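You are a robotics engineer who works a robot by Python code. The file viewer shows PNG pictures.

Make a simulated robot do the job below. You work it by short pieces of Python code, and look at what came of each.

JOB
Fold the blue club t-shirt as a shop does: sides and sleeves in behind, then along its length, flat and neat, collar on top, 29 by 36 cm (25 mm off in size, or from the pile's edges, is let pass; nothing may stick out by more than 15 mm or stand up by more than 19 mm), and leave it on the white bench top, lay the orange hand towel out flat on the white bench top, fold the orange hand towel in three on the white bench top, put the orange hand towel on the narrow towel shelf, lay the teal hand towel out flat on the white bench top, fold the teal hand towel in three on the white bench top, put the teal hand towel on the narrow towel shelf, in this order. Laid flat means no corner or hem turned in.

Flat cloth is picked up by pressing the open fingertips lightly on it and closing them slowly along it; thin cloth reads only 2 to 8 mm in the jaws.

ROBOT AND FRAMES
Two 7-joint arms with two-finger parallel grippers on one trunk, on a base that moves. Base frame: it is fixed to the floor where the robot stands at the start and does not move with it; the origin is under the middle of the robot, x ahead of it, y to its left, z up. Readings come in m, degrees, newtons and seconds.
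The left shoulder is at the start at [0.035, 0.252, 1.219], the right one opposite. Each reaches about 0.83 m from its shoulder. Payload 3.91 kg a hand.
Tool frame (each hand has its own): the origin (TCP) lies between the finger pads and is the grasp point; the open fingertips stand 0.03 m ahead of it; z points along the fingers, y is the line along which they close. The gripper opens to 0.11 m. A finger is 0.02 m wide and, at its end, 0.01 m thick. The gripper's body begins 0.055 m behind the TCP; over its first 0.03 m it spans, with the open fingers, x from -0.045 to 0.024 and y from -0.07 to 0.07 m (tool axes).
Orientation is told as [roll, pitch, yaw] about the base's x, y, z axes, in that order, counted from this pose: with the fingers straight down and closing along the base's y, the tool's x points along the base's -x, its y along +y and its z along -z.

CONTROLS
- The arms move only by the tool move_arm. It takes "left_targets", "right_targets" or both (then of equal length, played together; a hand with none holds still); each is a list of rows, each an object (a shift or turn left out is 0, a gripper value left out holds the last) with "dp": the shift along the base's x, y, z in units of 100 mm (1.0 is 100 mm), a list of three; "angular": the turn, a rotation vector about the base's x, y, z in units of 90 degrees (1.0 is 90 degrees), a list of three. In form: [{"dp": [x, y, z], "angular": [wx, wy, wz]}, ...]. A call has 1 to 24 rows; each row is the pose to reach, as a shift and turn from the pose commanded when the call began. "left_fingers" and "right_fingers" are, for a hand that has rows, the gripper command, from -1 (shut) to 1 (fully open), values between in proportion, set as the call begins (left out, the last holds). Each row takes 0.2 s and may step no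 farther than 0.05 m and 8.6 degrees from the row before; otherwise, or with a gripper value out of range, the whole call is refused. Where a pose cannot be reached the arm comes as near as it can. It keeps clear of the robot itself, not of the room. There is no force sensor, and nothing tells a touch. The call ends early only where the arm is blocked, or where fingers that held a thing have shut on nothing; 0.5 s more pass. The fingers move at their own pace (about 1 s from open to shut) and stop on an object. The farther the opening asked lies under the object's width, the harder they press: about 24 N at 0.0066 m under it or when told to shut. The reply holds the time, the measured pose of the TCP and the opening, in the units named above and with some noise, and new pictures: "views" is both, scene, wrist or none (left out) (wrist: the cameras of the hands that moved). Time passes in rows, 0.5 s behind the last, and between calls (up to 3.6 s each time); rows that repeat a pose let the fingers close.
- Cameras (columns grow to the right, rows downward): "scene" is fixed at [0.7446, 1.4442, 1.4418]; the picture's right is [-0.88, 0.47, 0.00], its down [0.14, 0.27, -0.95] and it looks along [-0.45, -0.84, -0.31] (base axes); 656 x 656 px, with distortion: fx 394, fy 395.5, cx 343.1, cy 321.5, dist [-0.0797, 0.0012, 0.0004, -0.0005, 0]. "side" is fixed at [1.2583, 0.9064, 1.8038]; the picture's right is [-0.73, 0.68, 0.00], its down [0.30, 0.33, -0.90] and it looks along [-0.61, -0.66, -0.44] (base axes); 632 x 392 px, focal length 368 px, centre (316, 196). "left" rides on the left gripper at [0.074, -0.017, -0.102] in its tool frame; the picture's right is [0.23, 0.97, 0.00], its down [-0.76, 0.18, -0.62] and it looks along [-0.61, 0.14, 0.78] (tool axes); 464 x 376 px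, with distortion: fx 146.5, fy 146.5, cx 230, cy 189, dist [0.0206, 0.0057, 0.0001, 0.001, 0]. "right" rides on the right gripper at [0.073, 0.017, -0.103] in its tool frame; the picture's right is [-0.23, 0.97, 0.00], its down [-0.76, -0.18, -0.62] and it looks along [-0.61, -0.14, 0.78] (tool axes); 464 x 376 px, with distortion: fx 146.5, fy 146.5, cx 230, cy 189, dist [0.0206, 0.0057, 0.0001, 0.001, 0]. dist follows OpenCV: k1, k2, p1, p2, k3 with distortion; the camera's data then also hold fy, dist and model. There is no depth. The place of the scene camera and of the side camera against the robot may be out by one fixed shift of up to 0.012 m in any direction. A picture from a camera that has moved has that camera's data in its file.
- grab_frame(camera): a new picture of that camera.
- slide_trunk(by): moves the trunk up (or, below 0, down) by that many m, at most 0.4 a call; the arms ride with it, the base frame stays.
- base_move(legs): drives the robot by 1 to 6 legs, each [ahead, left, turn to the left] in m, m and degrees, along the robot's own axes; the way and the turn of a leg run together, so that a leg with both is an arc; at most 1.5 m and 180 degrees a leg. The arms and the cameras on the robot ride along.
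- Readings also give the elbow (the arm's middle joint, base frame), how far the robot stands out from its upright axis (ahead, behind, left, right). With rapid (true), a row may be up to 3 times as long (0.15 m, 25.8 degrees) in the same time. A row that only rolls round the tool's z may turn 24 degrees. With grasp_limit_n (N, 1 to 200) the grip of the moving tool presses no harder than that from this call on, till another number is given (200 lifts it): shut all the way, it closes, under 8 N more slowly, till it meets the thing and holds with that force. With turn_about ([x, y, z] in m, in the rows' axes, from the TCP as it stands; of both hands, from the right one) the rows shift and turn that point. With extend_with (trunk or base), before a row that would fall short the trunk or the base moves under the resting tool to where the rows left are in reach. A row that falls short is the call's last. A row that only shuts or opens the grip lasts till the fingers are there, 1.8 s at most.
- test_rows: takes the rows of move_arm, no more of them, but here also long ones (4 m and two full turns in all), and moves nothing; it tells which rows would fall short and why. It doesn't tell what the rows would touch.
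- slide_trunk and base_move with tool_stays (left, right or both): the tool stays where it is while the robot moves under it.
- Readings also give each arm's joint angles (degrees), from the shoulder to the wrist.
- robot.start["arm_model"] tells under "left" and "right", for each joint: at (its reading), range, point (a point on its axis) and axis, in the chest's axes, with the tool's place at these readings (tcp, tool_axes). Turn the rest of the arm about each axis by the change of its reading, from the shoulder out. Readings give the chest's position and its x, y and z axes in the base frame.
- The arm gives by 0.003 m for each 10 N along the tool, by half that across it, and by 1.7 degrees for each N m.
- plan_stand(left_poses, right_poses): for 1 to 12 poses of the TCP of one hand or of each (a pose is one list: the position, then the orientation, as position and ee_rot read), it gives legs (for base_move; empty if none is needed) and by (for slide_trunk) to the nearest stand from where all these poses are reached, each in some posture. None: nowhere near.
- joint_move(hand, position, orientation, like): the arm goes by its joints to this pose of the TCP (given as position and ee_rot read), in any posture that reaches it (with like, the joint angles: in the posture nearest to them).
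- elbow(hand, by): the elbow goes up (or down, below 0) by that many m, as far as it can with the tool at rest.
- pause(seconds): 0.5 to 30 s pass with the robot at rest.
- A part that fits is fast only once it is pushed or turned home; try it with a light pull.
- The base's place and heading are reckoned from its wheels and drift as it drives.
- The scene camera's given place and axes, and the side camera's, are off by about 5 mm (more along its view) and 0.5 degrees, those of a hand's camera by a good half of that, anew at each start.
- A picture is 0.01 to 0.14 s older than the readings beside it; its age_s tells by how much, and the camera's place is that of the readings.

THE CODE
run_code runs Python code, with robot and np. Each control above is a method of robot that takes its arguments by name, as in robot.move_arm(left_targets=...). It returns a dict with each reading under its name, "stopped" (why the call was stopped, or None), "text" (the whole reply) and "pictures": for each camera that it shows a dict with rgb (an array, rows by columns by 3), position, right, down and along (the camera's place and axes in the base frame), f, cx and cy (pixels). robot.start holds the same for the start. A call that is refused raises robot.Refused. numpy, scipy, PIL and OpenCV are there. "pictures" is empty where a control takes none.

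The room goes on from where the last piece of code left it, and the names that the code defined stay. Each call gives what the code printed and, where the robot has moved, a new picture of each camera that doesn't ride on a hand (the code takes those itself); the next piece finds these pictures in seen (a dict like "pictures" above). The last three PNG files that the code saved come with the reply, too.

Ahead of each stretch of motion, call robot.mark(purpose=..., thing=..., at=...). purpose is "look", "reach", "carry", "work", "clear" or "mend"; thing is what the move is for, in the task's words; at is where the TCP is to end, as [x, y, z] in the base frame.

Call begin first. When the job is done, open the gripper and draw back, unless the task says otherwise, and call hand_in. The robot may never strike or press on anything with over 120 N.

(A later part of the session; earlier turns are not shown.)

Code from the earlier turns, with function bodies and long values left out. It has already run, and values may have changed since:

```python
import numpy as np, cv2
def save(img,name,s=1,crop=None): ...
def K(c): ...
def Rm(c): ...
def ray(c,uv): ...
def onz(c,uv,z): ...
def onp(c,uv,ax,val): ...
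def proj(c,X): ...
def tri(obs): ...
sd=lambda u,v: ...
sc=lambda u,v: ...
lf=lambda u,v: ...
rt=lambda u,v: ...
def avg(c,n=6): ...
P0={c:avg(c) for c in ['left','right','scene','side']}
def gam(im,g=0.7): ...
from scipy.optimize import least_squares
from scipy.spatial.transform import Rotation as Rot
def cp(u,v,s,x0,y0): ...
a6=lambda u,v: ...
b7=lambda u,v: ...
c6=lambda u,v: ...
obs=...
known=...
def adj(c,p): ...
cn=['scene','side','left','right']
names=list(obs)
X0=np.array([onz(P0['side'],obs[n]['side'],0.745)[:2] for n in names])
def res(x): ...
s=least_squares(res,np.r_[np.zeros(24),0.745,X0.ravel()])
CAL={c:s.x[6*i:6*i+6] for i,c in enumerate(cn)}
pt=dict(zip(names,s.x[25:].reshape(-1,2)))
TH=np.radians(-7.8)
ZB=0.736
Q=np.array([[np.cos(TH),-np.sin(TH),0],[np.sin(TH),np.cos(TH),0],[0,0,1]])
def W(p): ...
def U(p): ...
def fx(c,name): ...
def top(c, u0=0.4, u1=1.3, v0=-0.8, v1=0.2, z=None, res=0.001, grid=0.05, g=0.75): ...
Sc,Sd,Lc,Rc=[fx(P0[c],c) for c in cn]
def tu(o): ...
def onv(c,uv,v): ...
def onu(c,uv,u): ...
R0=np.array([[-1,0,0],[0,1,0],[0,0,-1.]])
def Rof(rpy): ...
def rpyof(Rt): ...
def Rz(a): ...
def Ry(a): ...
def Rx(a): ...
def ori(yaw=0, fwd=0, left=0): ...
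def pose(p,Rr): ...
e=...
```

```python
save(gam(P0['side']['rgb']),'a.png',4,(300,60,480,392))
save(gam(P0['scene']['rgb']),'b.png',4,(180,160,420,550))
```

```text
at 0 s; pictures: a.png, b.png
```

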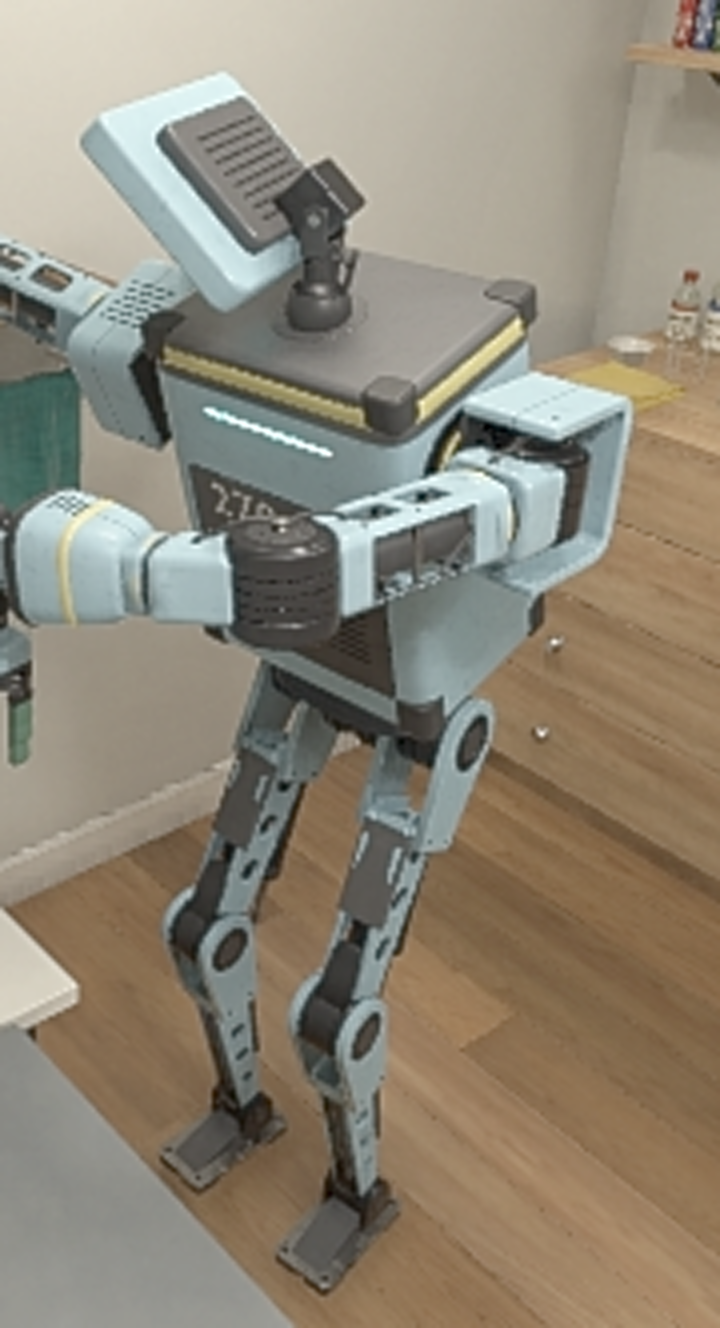

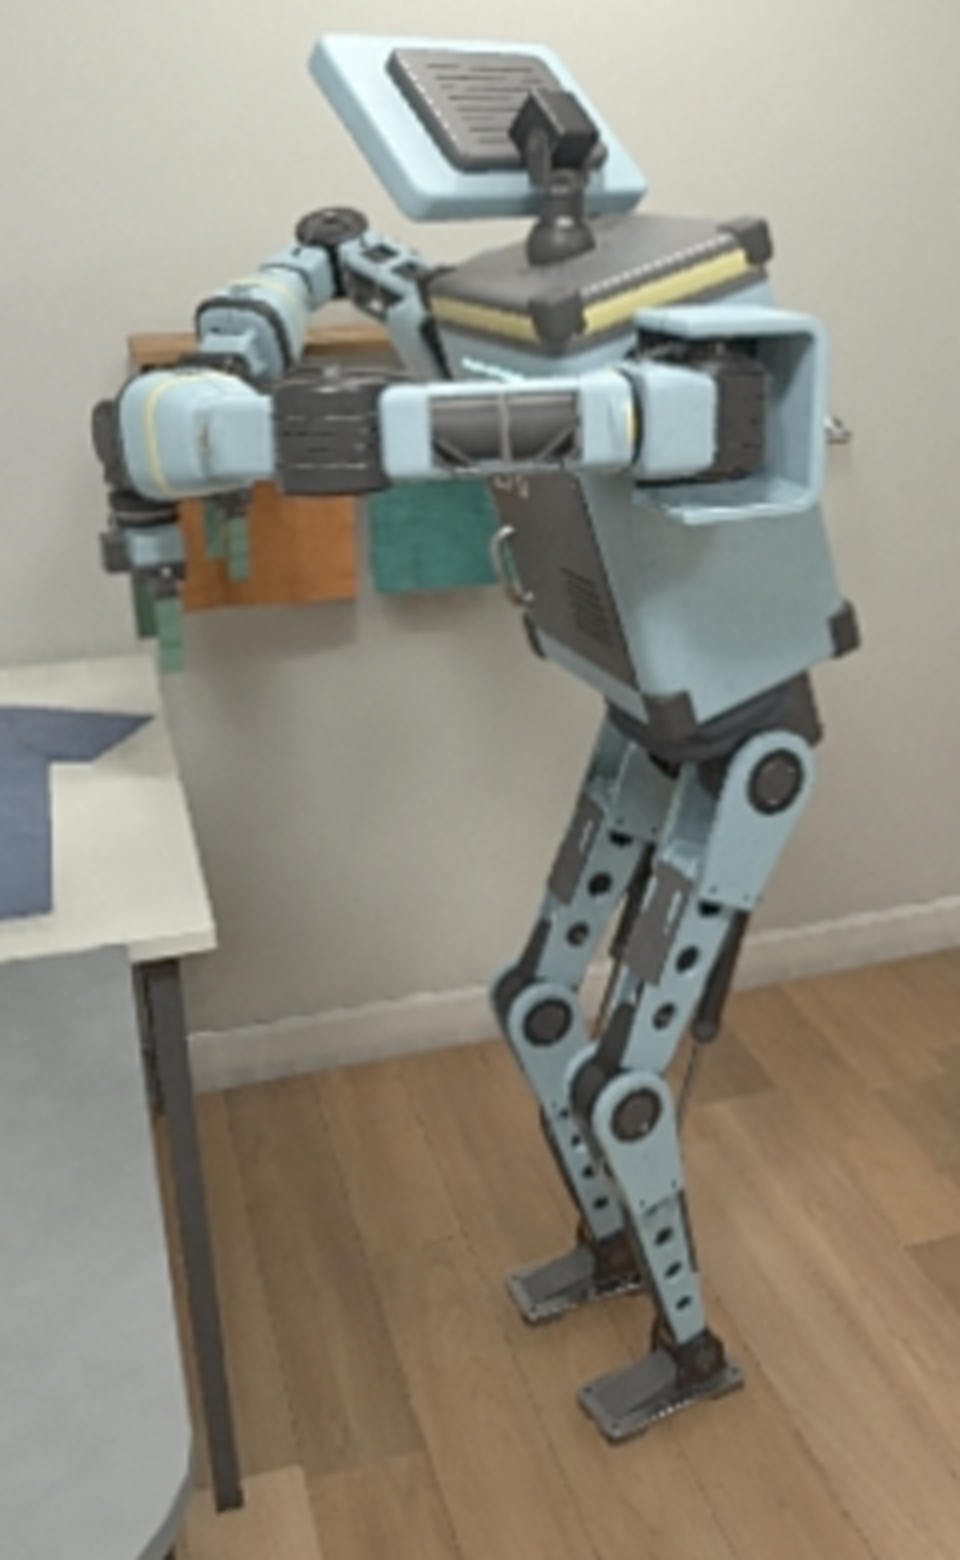

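```python
A=lambda u,v:cp(u,v,4,300,60); B=lambda u,v:cp(u,v,4,180,160)
for n,a,b in [('belly L',(420,720),(670,715)),('back L',(535,615),(845,630)),('top front L',(390,400),(558,310)),('top back L',(512,297),(750,240)),('hip L',(470,745),(775,780)),('knee L',(368,1035),(637,1113)),('knee R',(232,945),(548,1020)),('toe L',(325,1290),(612,1442)),('ankle L',(378,1215),(705,1362)),('head top L',(228,72),(548,48)),('head R',(85,140),(312,50))]:
    print(n,*tri([(Sd,A(*a)),(Sc,B(*b))]))
print('bench leg foot',U(onz(Sc,B(230,1510),0)))
print(onu(Sc,B(215,950),0.456),onu(Sc,B(213,930),0.456))
for by in range(1): 
    r=robot.test_rows(left_targets=[{'dp':[3.0,1.5,-2.3]}],right_targets=[{'dp':[4.5,0,-2.3]}]); print(r['text'])
```

```text
belly L [0.0243 0.1564 0.9026] [0.0028, 0.0028]
back L [-0.1742  0.1699  0.9666] [0.0026, 0.0026]
top front L [0.1356 0.1472 1.3051] [0.0004, 0.0004]
top back L [-0.0671  0.1431  1.3624] [0.0015, 0.0015]
hip L [-0.108   0.1481  0.8043] [0.0029, 0.0029]
knee L [0.0611 0.1613 0.4584] [0.0, 0.0]
knee R [ 0.064  -0.0589  0.4574] [0.0017, 0.0017]
toe L [0.0927 0.1627 0.0179] [0.0015, 0.0015]
ankle L [-0.0295  0.157   0.0696] [0.0072, 0.0072]
head top L [-0.023  -0.214   1.5488] [0.0005, 0.0005]
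head R [ 0.2695 -0.131   1.5309] [0.0053, 0.0053]
bench leg foot [0.5038 0.1114 0.    ]
[0.456  0.1227 0.7077] [0.456  0.1216 0.7287]
left hand would fall short: row 1 (row 1: the arm is stretched; short by 0.219 m and 0.0 degrees; no clear posture reaches the last pose from here; it does with the base 0.1 m ahead and 0.0 to the left and the trunk moved by -0.3; with extend_with the robot looks for a place from which the rows are in reach)
right hand would fall short: row 1 (row 1: joint 1, 2 at its end (1 is at the shoulder); short by 0.225 m and 0.0 degrees; no clear posture reaches the last pose from here; it does with the base 0.1 m ahead and 0.0 to the left and the trunk moved by -0.3; with extend_with the robot looks for a place from which the rows are in reach)
at 0 s; pictures: scene, side
```

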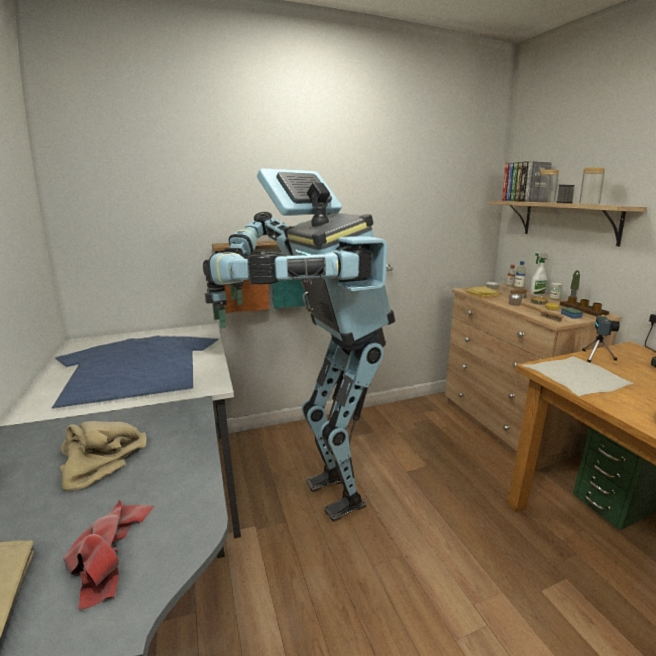

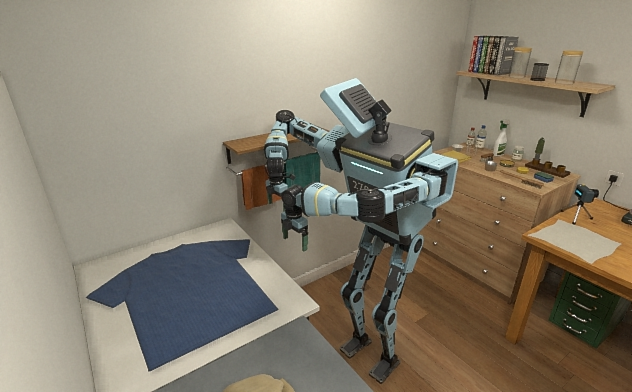

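```python
AM=robot.start['arm_model']
def rodr(a,t):
    a=np.array(a,float);a/=np.linalg.norm(a);Kk=np.array([[0,-a[2],a[1]],[a[2],0,-a[0]],[-a[1],a[0],0]])
    return np.eye(3)+np.sin(t)*Kk+(1-np.cos(t))*Kk@Kk
AMn={h:{k:np.array(v,float) for k,v in AM[h].items()} for h in AM}
def fk(h,q,ch):
    # ch=(position, R) of chest in the room frame; gives tcp, R, joint points
    m=AMn[h]; Rr=np.eye(3); t=np.zeros(3); ps=[]
    for i in range(7):
        p=m['point'][i]; ps.append(Rr@p+t)
        Ri=rodr(m['axis'][i],np.radians(q[i]-m['at'][i]))
        t=t+Rr@(p-Ri@p); Rr=Rr@Ri
    cpos,cR=ch
    return cR@(Rr@m['tcp']+t)+cpos, cR@Rr@m['tool_axes'].T, np.array(ps)@cR.T+cpos
def chest_of(r): return Q.T@np.array(r['chest position']), Q.T@np.array(r['chest axes']).T
st=robot.start
ch0=chest_of(st)
for h in('left','right'):
    p,Rr,ps=fk(h,st[h+'_joint angles'],ch0); print(h,W(p),rpyof(Q@Rr),W(ps[3]),st[h+'_elbow'],'\n',ps)
def chest_at(u,v,z=1.225,pitch=16.47,dx=0.0156,yaw=0):
    return np.array([u,v,z])+Rz(yaw)@np.array([dx,0,0]), Rz(yaw)@Ry(pitch)
BOX={'shelf':([-0.62,-0.76,1.17],[0.46,-0.54,1.205]),'rail':([-0.62,-0.76,0.82],[0.45,-0.61,1.07]),'wall':([-2,-1.5,0],[2,-0.75,3]),'back':([1.25,-2,0],[2,2,3]),'bench':([0.456,-0.75,0.70],[1.25,0.135,0.736])}
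def dbox(p,b):
    lo,hi=np.array(b[0]),np.array(b[1]); d=np.maximum(np.maximum(lo-p,p-hi),0); return np.linalg.norm(d,axis=-1)
def spheres(h,q,ch):
    p,Rr,ps=fk(h,q,ch); s=[]
    s.append((ps[1],0.085))
    for t in np.linspace(0.2,1,5): s.append((ps[1]+(ps[3]-ps[1])*t,0.058))
    for t in np.linspace(0.2,1,5): s.append((ps[3]+(ps[5]-ps[3])*t,0.058))
    s.append((p-Rr[:,2]*0.12,0.045))
    for y in(-0.045,0,0.045): s.append((p+Rr@np.array([-0.01,y,-0.075]),0.036))
    s.append((p+Rr@np.array([0.075,0,-0.105]),0.028))
    return np.array([a for a,b in s]),np.array([b for a,b in s])
def clear(h,q,ch,boxes=None):
    c,r=spheres(h,q,ch)
    return {k:round(float((dbox(c,b)-r).min()),3) for k,b in BOX.items() if boxes is None or k in boxes}
def ik(h,p,Rr,ch,q0,wq=0.002,elb=None,we=0.05):
    lo,hi=AMn[h]['range'].T
    def f(q):
        a,b,ps=fk(h,q,ch)
        r=[(a-p)*10,Rot.from_matrix(b@Rr.T).as_rotvec()*2,np.radians(q-q0)*wq]
        if elb is not None: r.append((ps[3]-elb)*we)
        return np.concatenate(r)
    s=least_squares(f,np.clip(q0,lo+2.1,hi-2.1),bounds=(lo+2,hi-2),x_scale=30.)
    a,b,ps=fk(h,s.x,ch)
    return s.x,np.linalg.norm(a-p),np.degrees(Rot.from_matrix(b@Rr.T).magnitude()),ps[3]
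print(clear('right',st['right_joint angles'],ch0))
rng=np.random.default_rng(0)
def sols(h,p,Rr,ch,n=25):
    lo,hi=AMn[h]['range'].T; out=[]
    for i in range(n):
        q,e,ea,el=ik(h,np.array(p),Rr,ch,rng.uniform(lo,hi))
        if e<0.002 and ea<1: out.append((q,el))
    out.sort(key=lambda a:a[1][2])
    for q,el in out: print(np.round(q),el,min(clear(h,q,ch,['shelf','rail','wall','back']).values()))
    return out
ch=chest_at(0.17,-0.10)
print('right near sleeve'); o=sols('right',[0.50,-0.45,0.766],ori(90),ch)
print('left hem'); o=sols('left',[0.62,0.04,0.766],ori(-90),ch)
```

```text
left [ 0.4692 -0.0753  0.9981] [-0.1833  0.0542 -0.28  ] [0.3669 0.2146 1.2211] [0.3672, 0.215, 1.2212] 
 [[ 0.0098  0.1849  1.2193]
 [ 0.0003  0.2543  1.2193]
 [ 0.0995  0.2656  1.2209]
 [ 0.3344  0.2624  1.2211]
 [ 0.3984  0.1825  1.2115]
 [ 0.4752 -0.0103  1.1881]
 [ 0.4751 -0.0105  1.133 ]]
right [ 0.3283 -0.3723  0.9995] [0.1923 0.1861 0.33  ] [ 0.1185 -0.5615  1.3139] [0.1181, -0.5609, 1.3139] 
 [[ 0.0592 -0.1757  1.2193]
 [ 0.0687 -0.245   1.2193]
 [ 0.0977 -0.3354  1.2501]
 [ 0.1936 -0.5402  1.3139]
 [ 0.2693 -0.4823  1.2751]
 [ 0.3765 -0.3248  1.1895]
 [ 0.3763 -0.3247  1.1345]]
{'shelf': 0.036, 'rail': 0.188, 'wall': 0.152, 'back': 0.815, 'bench': 0.308}
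right near sleeve
[  10.   17.    5.  112. -162.  106.   92.] [ 0.1963 -0.4511  0.9003] 0.071
[ 24. -21.  38. 112. 158. 104.  47.] [ 0.2699 -0.2498  0.9079] 0.071
[ 10.  34.  -8. 112.  33. -98. -71.] [ 0.2036 -0.5349  0.9397] 0.017
[ 11.  39. -12. 112.  36. -95. -67.] [ 0.2095 -0.5545  0.9535] -0.002
[ 12.  41. -14. 112.  38. -94. -65.] [ 0.2127 -0.563   0.9603] -0.011
[  16.   50.  -25.  112. -136.   87.  123.] [ 0.2313 -0.5973  0.9939] -0.045
[ 35.  63. -53. 112.  52. -74. -45.] [ 0.2773 -0.6367  1.0602] -0.058
[105. -21. 142. 112. -62. -43. 166.] [ 0.5216 -0.2497  1.19  ] 0.071
[ 107.   56. -145.  112. -117.   41.  159.] [ 0.4058 -0.618   1.1972] -0.058
[107. -19. 145. 112. 117.  40. -16.] [ 0.5256 -0.2609  1.1987] 0.071
[107. -19. 145. 112. 117.  40. -16.] [ 0.5256 -0.2609  1.1987] 0.071
[107. -19. 145. 112. -63. -40. 164.] [ 0.5257 -0.261   1.1988] 0.071
[107. -19. 145. 112. -63. -40. 164.] [ 0.5257 -0.261   1.1988] 0.071
[ -64.  135.   19.  112. -118.   29.  170.] [ 0.4493 -0.5795  1.2316] -0.058
[-61. 145.   9. 112.  56. -20.   3.] [ 0.4799 -0.539   1.2509] -0.028
left hem
[  38.    8.  -30.   87. -162.  102.  120.] [0.3503 0.1858 0.9204] 0.549
[  38.    8.  -30.   87. -162.  102.  120.] [0.3503 0.1858 0.9204] 0.549
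[  38.    8.  -30.   87. -162.  102.  120.] [0.3503 0.1858 0.9204] 0.549
[ 31. -18.   1.  87. 162. 102.  90.] [0.3135 0.0495 0.9204] 0.549
[ 31. -18.   1.  87. 162. 102.  90.] [0.3135 0.0495 0.9204] 0.549
[ 31. -18.   1.  87. 162. 102.  90.] [0.3135 0.0495 0.9204] 0.549
[ 31. -21.   4.  87. 158. 101.  87.] [0.3129 0.0347 0.9257] 0.549
[  71.   29.  -85.   87. -121.   77.  151.] [0.4548 0.286  1.0427] 0.549
[  78.   29.  -95.   87. -116.   71.  154.] [0.472  0.2858 1.0698] 0.549
[ 80.  28. -99.  87.  66. -69. -25.] [0.4774 0.2847 1.0788] 0.549
[  88.   27. -110.   87. -108.   62.  158.] [0.4951 0.2765 1.1102] 0.549
[ 104.   16. -138.   87.   90.  -42.  -18.] [0.5289 0.2257 1.1851] 0.549
at 0 s; pictures: none, as the robot has not moved
```

```python
save(gam(P0['right']['rgb']),'a.png',5,(0,40,260,230))
save(gam(P0['left']['rgb']),'b.png',5,(0,20,280,260))
qR0=np.array(st['right_joint angles']); qL0=np.array(st['left_joint angles'])
chN=chest_at(0.22,-0.12,z=1.125,pitch=22,dx=0.035)
for nm,h,p,Rr,q0 in [('R start','right',[0.49,-0.465,ZB],ori(0,25),[10,17,5,112,25,-90,20]),('R mid','right',[0.70,-0.465,ZB+0.16],ori(0,10),[10,17,5,112,25,-90,20]),('R end','right',[0.91,-0.465,ZB+.01],ori(0,0),[50,17,5,50,25,-90,20]),
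   ('L start','left',[0.615,0.03,ZB],ori(0,25),qL0),('L end','left',[0.79,0.03,ZB+.01],ori(0,-25),qL0)]:
    p=np.array(p)-0.03*Rr[:,2]
    q,e,ea,el=ik(h,p,Rr,chN,np.array(q0,float)); print(nm,q.round(),round(e,4),round(ea,1),el,clear(h,q,chN))
```

```text
R start [-64.  89.  32. 142.  15. -50.  79.] 0.0227 3.1 [ 0.2834 -0.7051  1.0926] {'shelf': 0.009, 'rail': -0.058, 'wall': -0.013, 'back': 0.745, 'bench': 0.045}
R mid [  62.   50.  -25.  114.   62. -113.   37.] 0.0 0.0 [ 0.4388 -0.6189  0.9647] {'shelf': 0.075, 'rail': -0.058, 'wall': 0.073, 'back': 0.522, 'bench': 0.171}
R end [ 93.   9. -11.  11.  13. -79.  -7.] 0.0097 2.5 [ 0.5951 -0.419   1.0398] {'shelf': 0.091, 'rail': 0.152, 'wall': 0.206, 'back': 0.3, 'bench': 0.081}
L start [  95.   40. -111.  130. -147.   80.  -78.] 0.0 0.0 [0.531  0.3247 1.0267] {'shelf': 0.561, 'rail': 0.573, 'wall': 0.699, 'back': 0.634, 'bench': 0.063}
L end [  97.   -0.  -95.   18.  -82.   98. -161.] 0.0 0.0 [0.5942 0.1001 1.0288] {'shelf': 0.589, 'rail': 0.659, 'wall': 0.699, 'back': 0.309, 'bench': 0.065}
at 0 s; pictures: a.png, b.png
```

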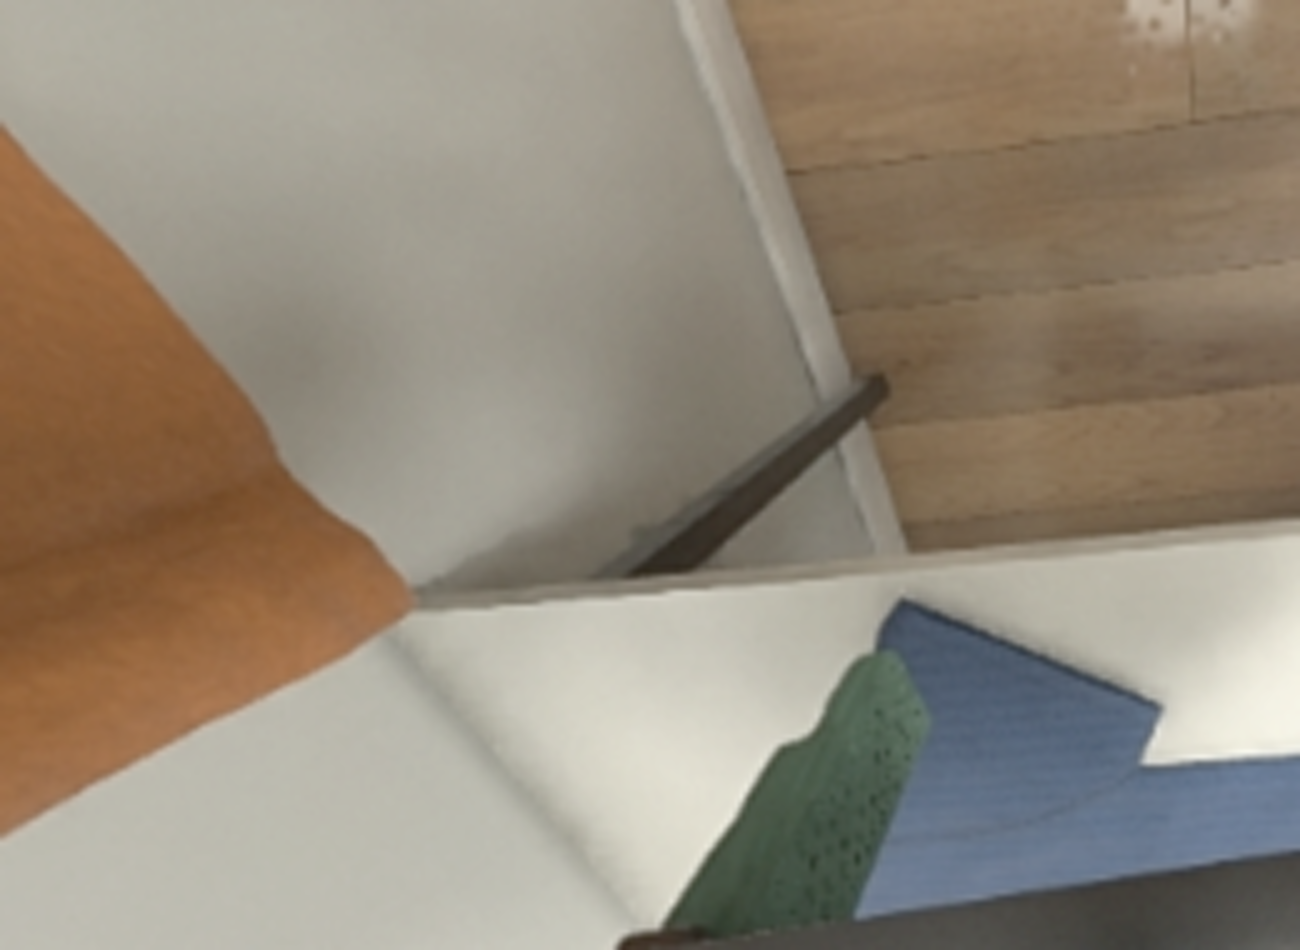

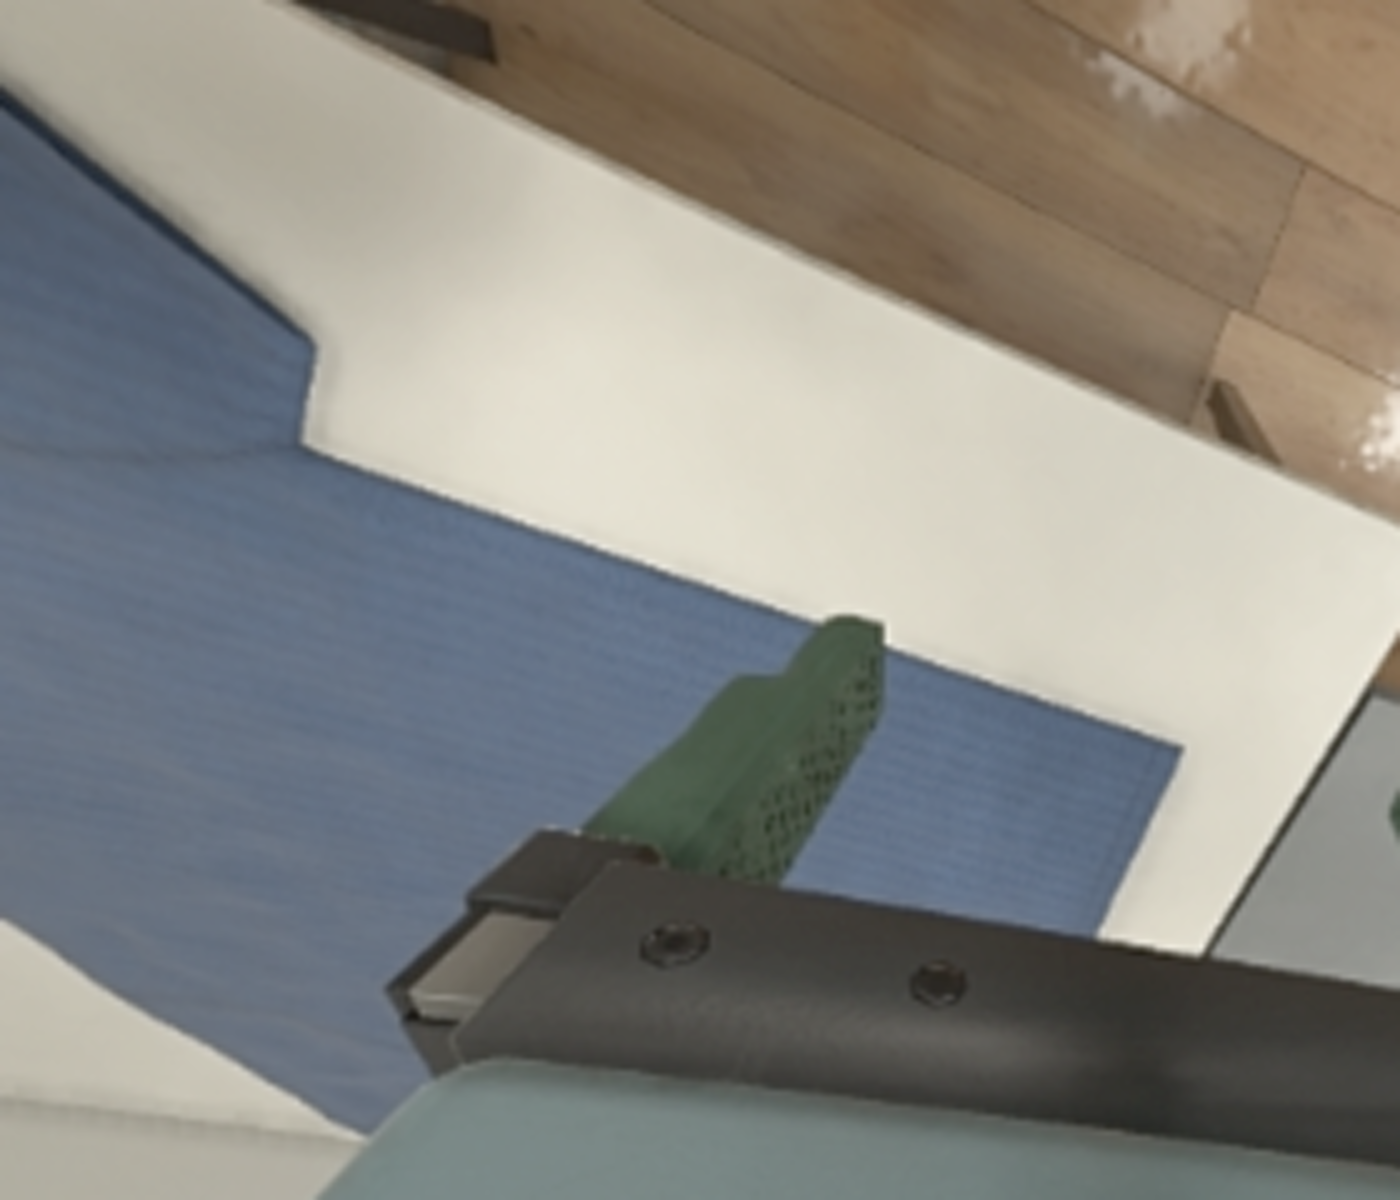

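```python
chN=chest_at(0.29,-0.07)
def chain(h,poses,ch,q0,wq=0.002,show=True,**k):
    q=np.array(q0,float);out=[]
    for tip,Rr in poses:
        q,e,ea,el=ik(h,np.array(tip)-0.03*Rr[:,2],Rr,ch,q,wq,**k); out.append(q)
        if show: print(h[0],np.round(tip,3),q.round(),round(e,4),round(ea,1),el.round(2),min(clear(h,q,ch,['shelf','rail','wall','back']).items(),key=lambda a:a[1]))
    return out
ps=[([0.49,-0.44,ZB+0.11],ori(-31.6,0)),([0.495,-0.445,ZB],ori(-31.6,0))]
for a in np.linspace(0,180,9)[1:]:
    t=np.radians(a); ps.append(([0.704-0.205*np.cos(t),-0.44,ZB+0.01+0.14*np.sin(t)],ori(-31.6+63*a/180,25*np.sin(t*0.8))))
qs=chain('right',ps,chN,[-10,10,0,125,10,-100,50])
qs2=chain('left',[([0.61,0.02,ZB+0.11],ori()),([0.61,0.02,ZB],ori()),([0.70,0.01,ZB+.07],ori()),([0.795,0.01,ZB+.01],ori())],chN,qL0)
chM=chest_at(0.18,0.14)
for t in np.linspace(0,1,11):
    q=qR0+(qs[0]-qR0)*t; p,Rr,pp=fk('right',q,chM); print(p.round(3),pp[3].round(3),clear('right',q,chM))
```

```text
r [ 0.49  -0.44   0.846] [-64.  84.  41. 142.  58. -68.  84.] 0.0074 1.6 [ 0.31 -0.66  1.19] ('shelf', -0.058)
r [ 0.495 -0.445  0.736] [-64. 120.   9. 128.  30. -37. 128.] 0.0 0.0 [ 0.5  -0.61  1.22] ('shelf', -0.044)
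r [ 0.515 -0.44   0.8  ] [-44. 119.  -5. 139.  23. -40. 126.] 0.0 0.0 [ 0.48 -0.62  1.27] ('shelf', -0.039)
r [ 0.559 -0.44   0.845] [-31. 123. -11. 142.  20. -38. 123.] 0.0 0.0 [ 0.48 -0.6   1.32] ('shelf', -0.03)
r [ 0.626 -0.44   0.875] [-27. 131.  -8. 138.  23. -33. 120.] 0.0 0.0 [ 0.5  -0.58  1.35] ('shelf', 0.014)
r [ 0.704 -0.44   0.886] [-31. 140.  -2. 127.  25. -25. 118.] 0.0 0.0 [ 0.53 -0.54  1.37] ('shelf', 0.066)
r [ 0.782 -0.44   0.875] [-39. 145.   5. 112.  38. -17. 102.] 0.0 0.0 [ 0.57 -0.51  1.35] ('shelf', 0.082)
r [ 0.849 -0.44   0.845] [-51. 145.  17.  93.  74. -16.  56.] 0.0 0.0 [ 0.59 -0.51  1.3 ] ('shelf', 0.068)
r [ 0.893 -0.44   0.8  ] [-64. 145.  28.  77.  98. -21.  19.] 0.0108 1.1 [ 0.61 -0.5   1.24] ('shelf', 0.06)
r [ 0.909 -0.44   0.746] [-64. 145.  25.  77. 105. -18.   5.] 0.0627 5.8 [ 0.61 -0.5   1.24] ('shelf', 0.06)
l [0.61  0.02  0.846] [  96.   28. -109.  122. -111.   75.  -82.] 0.0 0.0 [0.62 0.32 1.16] ('shelf', 0.531)
l [0.61  0.02  0.736] [  85.   25. -116.  109. -122.   66.  -84.] 0.0 0.0 [0.61 0.3  1.09] ('shelf', 0.56)
l [0.7   0.01  0.806] [  93.   24. -108.  100. -107.   70.  -98.] 0.0 0.0 [0.63 0.29 1.14] ('back', 0.492)
l [0.795 0.01  0.746] [  87.   14. -105.   69. -102.   65. -120.] 0.0 0.0 [0.63 0.24 1.1 ] ('back', 0.397)
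[ 0.508 -0.232  0.999] [ 0.299 -0.421  1.314] {'shelf': 0.103, 'rail': 0.25, 'wall': 0.271, 'back': 0.683, 'bench': 0.302}
[ 0.499 -0.227  0.98 ] [ 0.299 -0.426  1.295] {'shelf': 0.087, 'rail': 0.233, 'wall': 0.266, 'back': 0.69, 'bench': 0.282}
[ 0.489 -0.222  0.962] [ 0.297 -0.431  1.277] {'shelf': 0.073, 'rail': 0.216, 'wall': 0.261, 'back': 0.699, 'bench': 0.264}
[ 0.478 -0.219  0.946] [ 0.293 -0.434  1.26 ] {'shelf': 0.061, 'rail': 0.201, 'wall': 0.258, 'back': 0.708, 'bench': 0.247}
[ 0.466 -0.216  0.931] [ 0.285 -0.438  1.244] {'shelf': 0.052, 'rail': 0.187, 'wall': 0.254, 'back': 0.719, 'bench': 0.231}
[ 0.454 -0.216  0.917] [ 0.276 -0.44   1.23 ] {'shelf': 0.045, 'rail': 0.175, 'wall': 0.252, 'back': 0.732, 'bench': 0.218}
[ 0.441 -0.216  0.905] [ 0.264 -0.442  1.218] {'shelf': 0.04, 'rail': 0.166, 'wall': 0.25, 'back': 0.745, 'bench': 0.206}
[ 0.428 -0.218  0.895] [ 0.251 -0.444  1.208] {'shelf': 0.038, 'rail': 0.158, 'wall': 0.248, 'back': 0.758, 'bench': 0.197}
[ 0.414 -0.222  0.885] [ 0.236 -0.445  1.201] {'shelf': 0.037, 'rail': 0.153, 'wall': 0.247, 'back': 0.771, 'bench': 0.19}
[ 0.4   -0.227  0.878] [ 0.221 -0.445  1.196] {'shelf': 0.037, 'rail': 0.15, 'wall': 0.247, 'back': 0.783, 'bench': 0.183}
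[ 0.385 -0.233  0.872] [ 0.204 -0.445  1.195] {'shelf': 0.037, 'rail': 0.149, 'wall': 0.247, 'back': 0.795, 'bench': 0.178}
at 0 s; pictures: none, as the robot has not moved
```

```python
def path_near(endlean=10):
    ps=[([0.495,-0.445,ZB+0.06],ori(-31.6,0)),([0.495,-0.445,ZB],ori(-31.6,0))]
    for a in (45,90,135,180):
        t=np.radians(a); ps.append(([0.704-0.205*np.cos(t),-0.44,ZB+0.01+0.14*np.sin(t)],ori(-31.6+63*a/180,endlean*min(1,a/90))))
    return ps
for st_ in [(0.28,0.12,1.225,16.5,0.0156,0),(0.28,0.10,1.225,16.5,0.0156,15),(0.25,0.06,1.125,22,0.04,0),(0.25,0.08,1.125,22,0.04,12)]:
    print(st_); ch=chest_at(st_[0],st_[1],z=st_[2],pitch=st_[3],dx=st_[4],yaw=st_[5])
    qs=chain('right',path_near(20),ch,[10,55,0,105,30,-90,80])
    qs2=chain('left',[([0.61,0.02,ZB],ori()),([0.70,0.01,ZB+.07],ori()),([0.795,0.01,ZB+.01],ori())],ch,qL0)
```

```text
(0.28, 0.12, 1.225, 16.5, 0.0156, 0)
r [ 0.495 -0.445  0.796] [-24.  47.  35. 111.  56. -89.  25.] 0.0 0.0 [ 0.19 -0.39  1.04] ('rail', 0.089)
r [ 0.495 -0.445  0.736] [-20.  44.  26. 103.  51. -82.  22.] 0.0 0.0 [ 0.2  -0.37  1.02] ('rail', 0.089)
r [ 0.559 -0.44   0.845] [-20.  50.  37. 113.  59. -86.  13.] 0.0 0.0 [ 0.22 -0.4   1.04] ('shelf', 0.098)
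r [ 0.704 -0.44   0.886] [ 10.  57.  15. 100.  59. -82.   1.] 0.0 0.0 [ 0.32 -0.42  1.04] ('shelf', 0.095)
r [ 0.849 -0.44   0.845] [ 51.  43.  -9.  63.  45. -78. -28.] 0.0 0.0 [ 0.48 -0.36  1.03] ('shelf', 0.17)
r [ 0.909 -0.44   0.746] [ 73.  29. -16.  11.  42. -51. -64.] 0.0113 2.2 [ 0.58 -0.29  1.08] ('shelf', 0.234)
l [0.61  0.02  0.736] [  84.   -8. -113.   80. -110.   67.  -84.] 0.0 0.0 [0.61 0.3  1.08] ('shelf', 0.56)
l [0.7   0.01  0.806] [  91.   -9. -105.   69. -101.   73.  -99.] 0.0 0.0 [0.62 0.29 1.12] ('back', 0.492)
l [0.795 0.01  0.746] [  78.  -21.  -90.   26. -111.   69. -129.] 0.0088 2.2 [0.58 0.22 1.08] ('back', 0.408)
(0.28, 0.1, 1.225, 16.5, 0.0156, 15)
r [ 0.495 -0.445  0.796] [-42.  28.  53. 116.  56. -85.  21.] 0.0 0.0 [ 0.2  -0.37  1.06] ('rail', 0.089)
r [ 0.495 -0.445  0.736] [-38.  27.  45. 108.  51. -79.  19.] 0.0 0.0 [ 0.21 -0.36  1.03] ('rail', 0.089)
r [ 0.559 -0.44   0.845] [-41.  32.  58. 120.  61. -83.  10.] 0.0 0.0 [ 0.22 -0.38  1.06] ('shelf', 0.098)
r [ 0.704 -0.44   0.886] [-30.  49.  52. 111.  63. -77.   3.] 0.0 0.0 [ 0.32 -0.43  1.07] ('shelf', 0.084)
r [ 0.849 -0.44   0.845] [ 12.  58.  16.  81.  57. -74. -17.] 0.0 0.0 [ 0.47 -0.41  1.05] ('shelf', 0.123)
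r [ 0.909 -0.44   0.746] [ 38.  48.  -0.  48.  50. -62. -48.] 0.0 0.0 [ 0.55 -0.34  1.02] ('shelf', 0.204)
l [0.61  0.02  0.736] [  83.  -19. -116.   71. -107.   67.  -97.] 0.0 0.0 [0.55 0.29 1.08] ('shelf', 0.56)
l [0.7   0.01  0.806] [  77.  -21.  -90.   56. -119.   83. -116.] 0.0038 1.0 [0.54 0.28 1.07] ('back', 0.496)
l [0.795 0.01  0.746] [  75.  -21.  -90.   41. -119.   65. -129.] 0.0439 10.6 [0.53 0.28 1.06] ('back', 0.448)
(0.25, 0.06, 1.125, 22, 0.04, 0)
r [ 0.495 -0.445  0.796] [ -14.   46.   43.  129.   61. -109.   37.] 0.0 0.0 [ 0.2  -0.45  0.93] ('rail', 0.089)
r [ 0.495 -0.445  0.736] [ -15.   43.   35.  124.   54. -100.   34.] 0.0 0.0 [ 0.19 -0.43  0.92] ('rail', 0.089)
r [ 0.559 -0.44   0.845] [  -7.   53.   42.  129.   66. -105.   27.] 0.0 0.0 [ 0.24 -0.47  0.94] ('rail', 0.083)
r [ 0.704 -0.44   0.886] [ 27.  61.  13. 113.  63. -97.  14.] 0.0 0.0 [ 0.35 -0.49  0.96] ('rail', 0.066)
r [ 0.849 -0.44   0.845] [ 61.  46. -13.  79.  47. -93. -14.] 0.0 0.0 [ 0.48 -0.43  0.95] ('rail', 0.13)
r [ 0.909 -0.44   0.746] [ 70.  36. -22.  51.  43. -75. -40.] 0.0 0.0 [ 0.53 -0.38  0.95] ('rail', 0.187)
l [0.61  0.02  0.736] [  99.    6. -106.  102. -106.   76.  -80.] 0.0 0.0 [0.63 0.32 1.04] ('back', 0.559)
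l [0.7   0.01  0.806] [105.   5. -98.  88. -96.  81. -96.] 0.0 0.0 [0.64 0.31 1.08] ('back', 0.492)
l [0.795 0.01  0.746] [  99.   -4.  -99.   57.  -96.   76. -118.] 0.0 0.0 [0.63 0.26 1.04] ('back', 0.397)
(0.25, 0.08, 1.125, 22, 0.04, 12)
r [ 0.495 -0.445  0.796] [ -28.   31.   65.  128.   62. -108.   25.] 0.0 0.0 [ 0.2  -0.39  0.93] ('rail', 0.089)
r [ 0.495 -0.445  0.736] [ -27.   28.   56.  123.   54. -100.   22.] 0.0 0.0 [ 0.2  -0.37  0.92] ('rail', 0.089)
r [ 0.559 -0.44   0.845] [ -24.   38.   68.  129.   67. -106.   15.] 0.0 0.0 [ 0.24 -0.41  0.94] ('shelf', 0.102)
r [ 0.704 -0.44   0.886] [-15.  58.  56. 115.  68. -93.   9.] 0.0 0.0 [ 0.34 -0.46  0.98] ('rail', 0.093)
r [ 0.849 -0.44   0.845] [ 32.  61.  11.  87.  58. -88. -13.] 0.0 0.0 [ 0.48 -0.43  0.97] ('rail', 0.124)
r [ 0.909 -0.44   0.746] [ 48.  51.  -4.  63.  49. -76. -38.] 0.0 0.0 [ 0.53 -0.38  0.94] ('rail', 0.183)
l [0.61  0.02  0.736] [  99.  -11. -106.   88. -102.   76.  -90.] 0.0 0.0 [0.58 0.32 1.04] ('shelf', 0.56)
l [0.7   0.01  0.806] [ 105.  -15.  -98.   69.  -94.   82. -107.] 0.0 0.0 [0.58 0.29 1.07] ('back', 0.492)
l [0.795 0.01  0.746] [  93.  -21.  -90.   42. -107.   77. -128.] 0.0173 4.5 [0.56 0.25 1.02] ('back', 0.419)
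at 0 s; pictures: none, as the robot has not moved
```

```python
last=st
def keep(r):
    global last
    last=r
    if r.get('stopped'): print('STOPPED',r['stopped'])
    return r
def leg_to(u,v,head=0):
    x,y,hd=last['robot x, y, heading']; T=W([u,v,0]); d=np.array([T[0]-x,T[1]-y,0]); turn=head+np.degrees(TH)-hd
    a=np.radians(turn)/2; k=a/np.sin(a) if abs(a)>1e-6 else 1
    l=Rz(-hd-turn/2)@d*k
    return [float(l[0]),float(l[1]),float(turn)]
def status():
    ch=chest_of(last); x,y,hd=last['robot x, y, heading']
    print('t',last['clock'],'base',U([x,y,0])[:2],round(hd-np.degrees(TH),1),'chest',ch[0],'pitch',round(np.degrees(np.arcsin(-ch[1][2,0])),1))
    for h in('left','right'):
        Rr=Q.T@Rof(last[h+'_ee_rot']); p=U(last[h+'_position'])
        print(h,'tip',p+0.03*Rr[:,2],'rpy',rpyof(Rr).round(1),'w',last[h+'_grip_width'],np.round(last[h+'_joint angles']),'elb',U(last[h+'_elbow']).round(2),min(clear(h,last[h+'_joint angles'],ch,['shelf','rail','wall','back']).items(),key=lambda a:a[1]))
robot.mark(purpose='reach',thing='blue club t-shirt, near side',at=list(W([0.61,0.02,ZB+0.03])))
lg=leg_to(0.26,0.125); print(lg)
r=keep(robot.base_move(legs=[lg])); print(r['text']); status()
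```

```text
[0.2659009107606289, 0.10880059009090762, -7.7]
STOPPED stopped in leg 1: the robot was blocked (the scanner: something stands in the base's way); the commanded pose is now the measured one
clock: 6.1
left_position: [0.6727, -0.0509, 0.9979]
left_ee_rot: [-0.2, 0.1, -6.6]
left_grip_width: 0.1099
left_joint angles: [107.4, -1.3, -96.9, 75.0, -87.2, 83.4, -104.2]
left_elbow: [0.6031, 0.2478, 1.2209]
right_position: [0.5, -0.3308, 0.9997]
right_ee_rot: [0.2, 0.1, -6.1]
right_grip_width: 0.1099
right_joint angles: [-11.7, 110.5, 13.0, 131.3, 93.5, -65.8, 47.5]
right_elbow: [0.2703, -0.4951, 1.314]
trunk travel left (down, up): [-0.474, 0.041]
robot x, y, heading: [0.2158, 0.0757, -6.2]
stands out: [0.52, 0.28, 0.31, 0.64]
chest position: [0.2302, 0.0742, 1.225]
chest axes: [[0.953, -0.1065, -0.2835], [0.111, 0.9938, 0.0], [0.2817, -0.0315, 0.959]]
stopped in leg 1: the robot was blocked (the scanner: something stands in the base's way); the commanded pose is now the measured one
t 6.1 base [0.2035 0.1043] 1.6 chest [0.218  0.1048 1.225 ] pitch 16.5
left tip [0.6733 0.0408 0.9679] rpy [-0.2  0.1  1.2] w 0.1099 [ 107.   -1.  -97.   75.  -87.   83. -104.] elb [0.56 0.33 1.22] ('back', 0.519)
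right tip [ 0.5402 -0.2598  0.9697] rpy [0.2 0.1 1.7] w 0.1099 [-12. 110.  13. 131.  94. -66.  48.] elb [ 0.33 -0.45  1.31] ('shelf', 0.081)
at 6 s; pictures: scene, side
```

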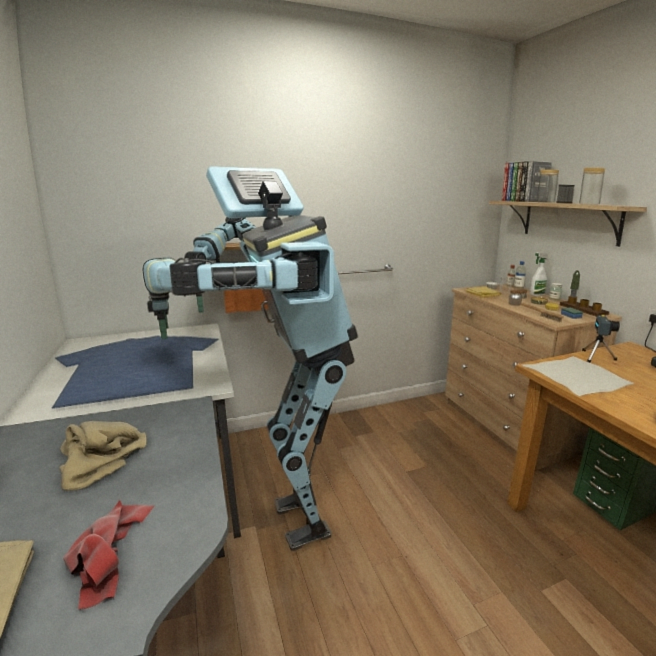

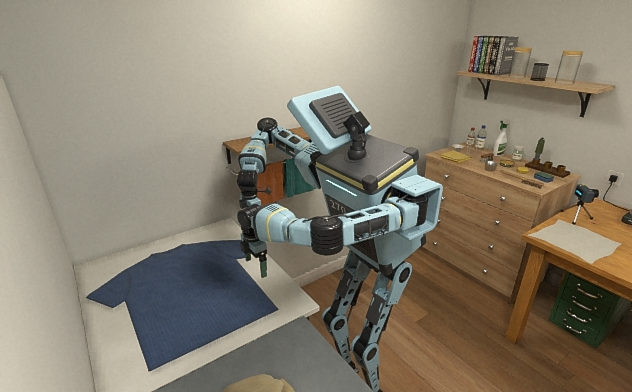

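```python
cmd={}
def sync(hs=('left','right')):
    for h in hs: cmd[h]=(U(last[h+'_position']),Q.T@Rof(last[h+'_ee_rot']))
sync()
def tipof(h): return cmd[h][0]+0.03*cmd[h][1][:,2]
def mtip(h):
    Rr=Q.T@Rof(last[h+'_ee_rot']); return U(last[h+'_position'])+0.03*Rr[:,2]
def rows_of(h,poses):
    p0,Rr0=cmd[h]; rows=[]
    for tip,Rr in poses:
        p=np.array(tip,float)-0.03*Rr[:,2]
        rows.append({'dp':[float(x) for x in Q@(p-p0)*10],'angular':[float(x) for x in Q@Rot.from_matrix(Rr@Rr0.T).as_rotvec()/(np.pi/2)]})
    return rows
def fing(w): return float(np.clip(w/0.11*2-1,-1,1))
def go(L=None,R=None,wl=None,wr=None,test=False,views=None,**k):
    a={}
    if L: a['left_targets']=rows_of('left',L)
    if R: a['right_targets']=rows_of('right',R)
    if test: 
        r=robot.test_rows(**a); print(r['text']); return r
    if wl is not None: a['left_fingers']=fing(wl)
    if wr is not None: a['right_fingers']=fing(wr)
    if views: a['views']=views
    r=keep(robot.move_arm(**a,**k))
    for h,ps in(('left',L),('right',R)):
        if ps: cmd[h]=(np.array(ps[-1][0],float)-0.03*ps[-1][1][:,2],ps[-1][1])
    if r.get('stopped'): print(r['text']); sync([h for h,ps in(('left',L),('right',R)) if ps])
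    return r
from scipy.spatial.transform import Slerp
from scipy.interpolate import PchipInterpolator
def curve(h,way,n,ease=True):
    # smooth path from the commanded pose through way=[(tip,R),...] in n rows
    pts=[tipof(h)]+[np.array(w[0],float) for w in way]; Rs=[cmd[h][1]]+[w[1] for w in way]
    d=[max(np.linalg.norm(pts[i+1]-pts[i]),0.3*Rot.from_matrix(Rs[i+1]@Rs[i].T).magnitude(),1e-4) for i in range(len(way))]
    s=np.r_[0,np.cumsum(d)]; s/=s[-1]
    f=PchipInterpolator(s,np.array(pts)); sl=Slerp(s,Rot.from_matrix(Rs))
    t=np.arange(1,n+1)/n
    if ease: t=0.6*t+0.4*(3*t**2-2*t**3)
    t=np.clip(t,0,1)
    return [(f(x),sl(x).as_matrix()) for x in t]
def steps(h,ps):
    pp=[cmd[h]]+[(np.array(t)-0.03*Rr[:,2],Rr) for t,Rr in ps]
    return max(np.linalg.norm(pp[i+1][0]-pp[i][0]) for i in range(len(ps))), max(np.degrees(Rot.from_matrix(pp[i+1][1]@pp[i][1].T).magnitude()) for i in range(len(ps)))
def move(L=None,R=None,vmax=0.042,amax=7.8,nmin=1,**k):
    for n in range(nmin,200):
        a={h:curve(h,w,n) for h,w in(('left',L),('right',R)) if w}
        ss=[steps(h,a[h]) for h in a]
        if all(s[0]<=vmax and s[1]<=amax for s in ss): break
    if k.get('plan'): return a
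    for i in range(0,n,24):
        r=go(a['left'][i:i+24] if L else None,a['right'][i:i+24] if R else None,**k)
        if r.get('stopped') or k.get('test'): break
    return r
def spheres(h,q,ch):
    p,Rr,ps=fk(h,q,ch); s=[]
    s.append((ps[1],0.085))
    for t in np.linspace(0.2,0.8,4): s.append((ps[1]+(ps[3]-ps[1])*t,0.06))
    s.append((ps[3],0.072))
    for t in np.linspace(0.2,1,5): s.append((ps[3]+(ps[5]-ps[3])*t,0.06))
    s.append((p-Rr[:,2]*0.12,0.045))
    for y in(-0.045,0,0.045): s.append((p+Rr@np.array([-0.01,y,-0.075]),0.036))
    s.append((p+Rr@np.array([0.075,0,-0.105]),0.028))
    return np.array([a for a,b in s]),np.array([b for a,b in s])
ch=chest_of(last)
chain('right',[([0.58,-0.24,0.97],ori()),([0.62,-0.22,0.97],ori()),([0.66,-0.22,0.97],ori())],ch,last['right_joint angles'])
def cams(n=3,which=('left','right','scene','side')): return {c:fx(avg(c,n),c) for c in which}
C=cams()
save(np.hstack([gam(C['left']['rgb']),gam(C['right']['rgb'])]),'a.png',2)
save(np.hstack([top(C['left'],0.40,1.0,-0.7,0.2,res=0.0012),top(C['right'],0.40,1.0,-0.7,0.2,res=0.0012)]),'b.png')
C1=C
```

```text
r [ 0.58 -0.24  0.97] [-22. 120.  21. 125.  99. -60.  50.] 0.0 0.0 [ 0.38 -0.42  1.34] ('shelf', 0.106)
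r [ 0.62 -0.22  0.97] [-30. 128.  28. 117. 104. -57.  48.] 0.0 0.0 [ 0.42 -0.4   1.35] ('shelf', 0.132)
r [ 0.66 -0.22  0.97] [-35. 132.  31. 108. 108. -58.  43.] 0.0 0.0 [ 0.45 -0.38  1.35] ('shelf', 0.141)
at 6 s; pictures: a.png, b.png
```

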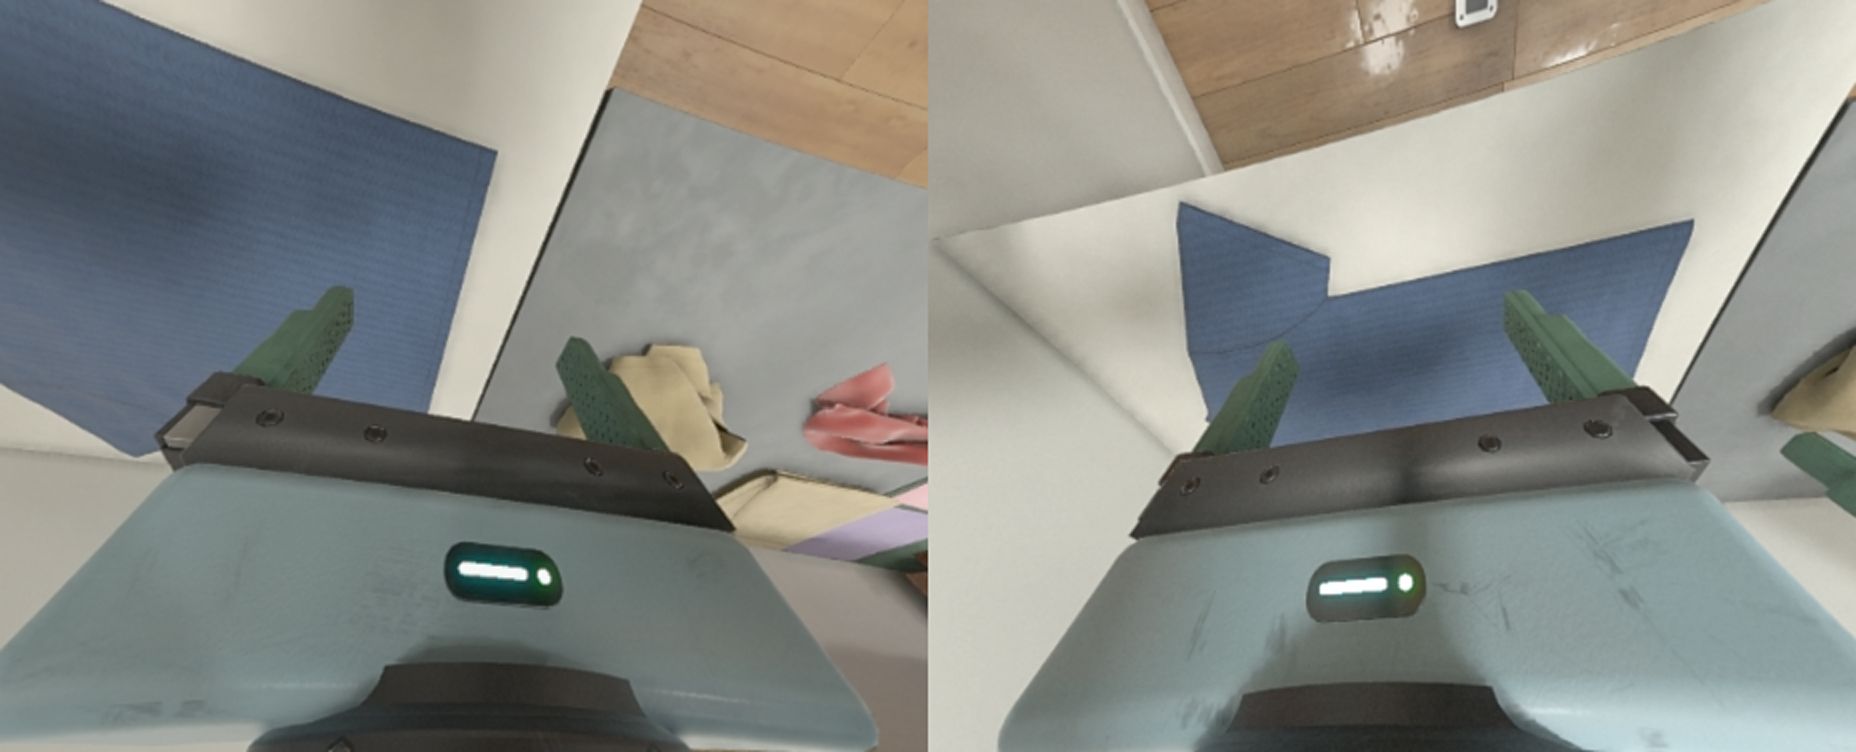

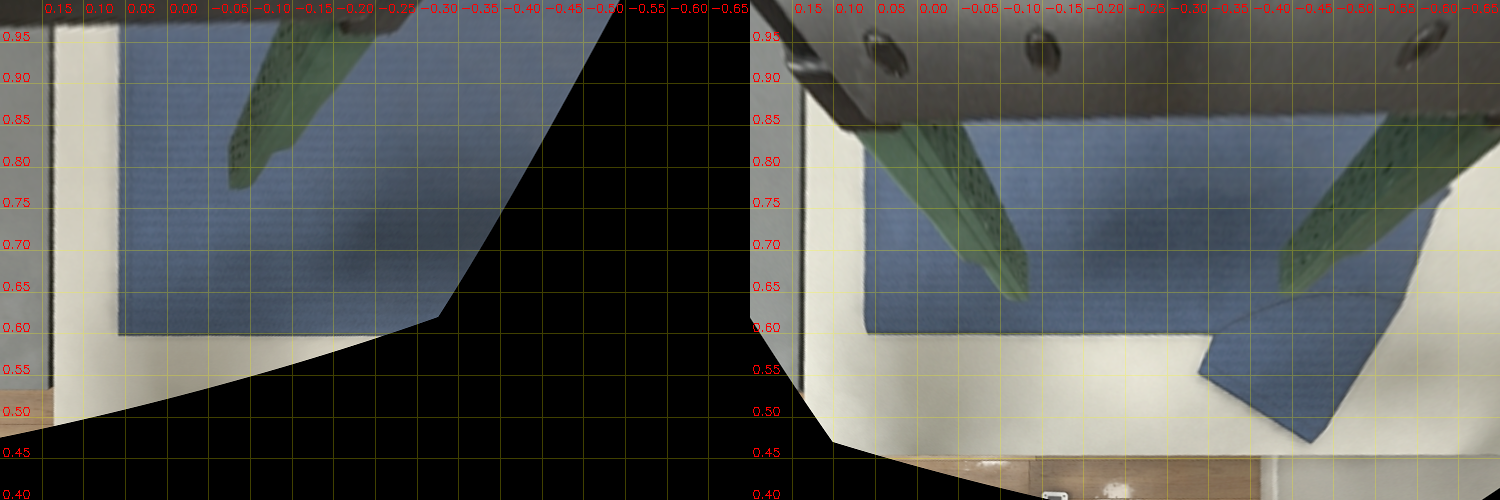

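```python
# hand-camera corrections are kept in the camera's own axes
CALH={h:np.r_[Rm(P0[h])@CAL[h][:3],Rm(P0[h])@CAL[h][3:]] for h in('left','right')}
def fx(c,name):
    if name in CALH:
        Rr=Rm(c).T; return adj(c,np.r_[Rr@CALH[name][:3],Rr@CALH[name][3:]])
    return adj(c,CAL[name])
robot.mark(purpose='reach',thing='blue club t-shirt, near hem corner and sleeve',at=list(W([0.607,0.027,ZB+0.03])))
move(L=[([0.607,0.027,0.968],ori())],R=[([0.63,-0.23,0.968],ori(-12))],wl=0.04,wr=0.04); status()
```

```text
t 7.3 base [0.2035 0.1043] 1.6 chest [0.2178 0.1046 1.225 ] pitch 16.5
left tip [0.6063 0.0271 0.9682] rpy [-0.1  0.   0.1] w 0.0396 [108.  -1. -97.  88. -88.  83. -92.] elb [0.56 0.33 1.22] ('shelf', 0.518)
right tip [ 0.6296 -0.2292  0.968 ] rpy [  0.3   0.1 -11.8] w 0.04 [-30. 128.  27. 115. 105. -57.  57.] elb [ 0.42 -0.4   1.35] ('shelf', 0.13)
at 7 s; pictures: scene, side
```

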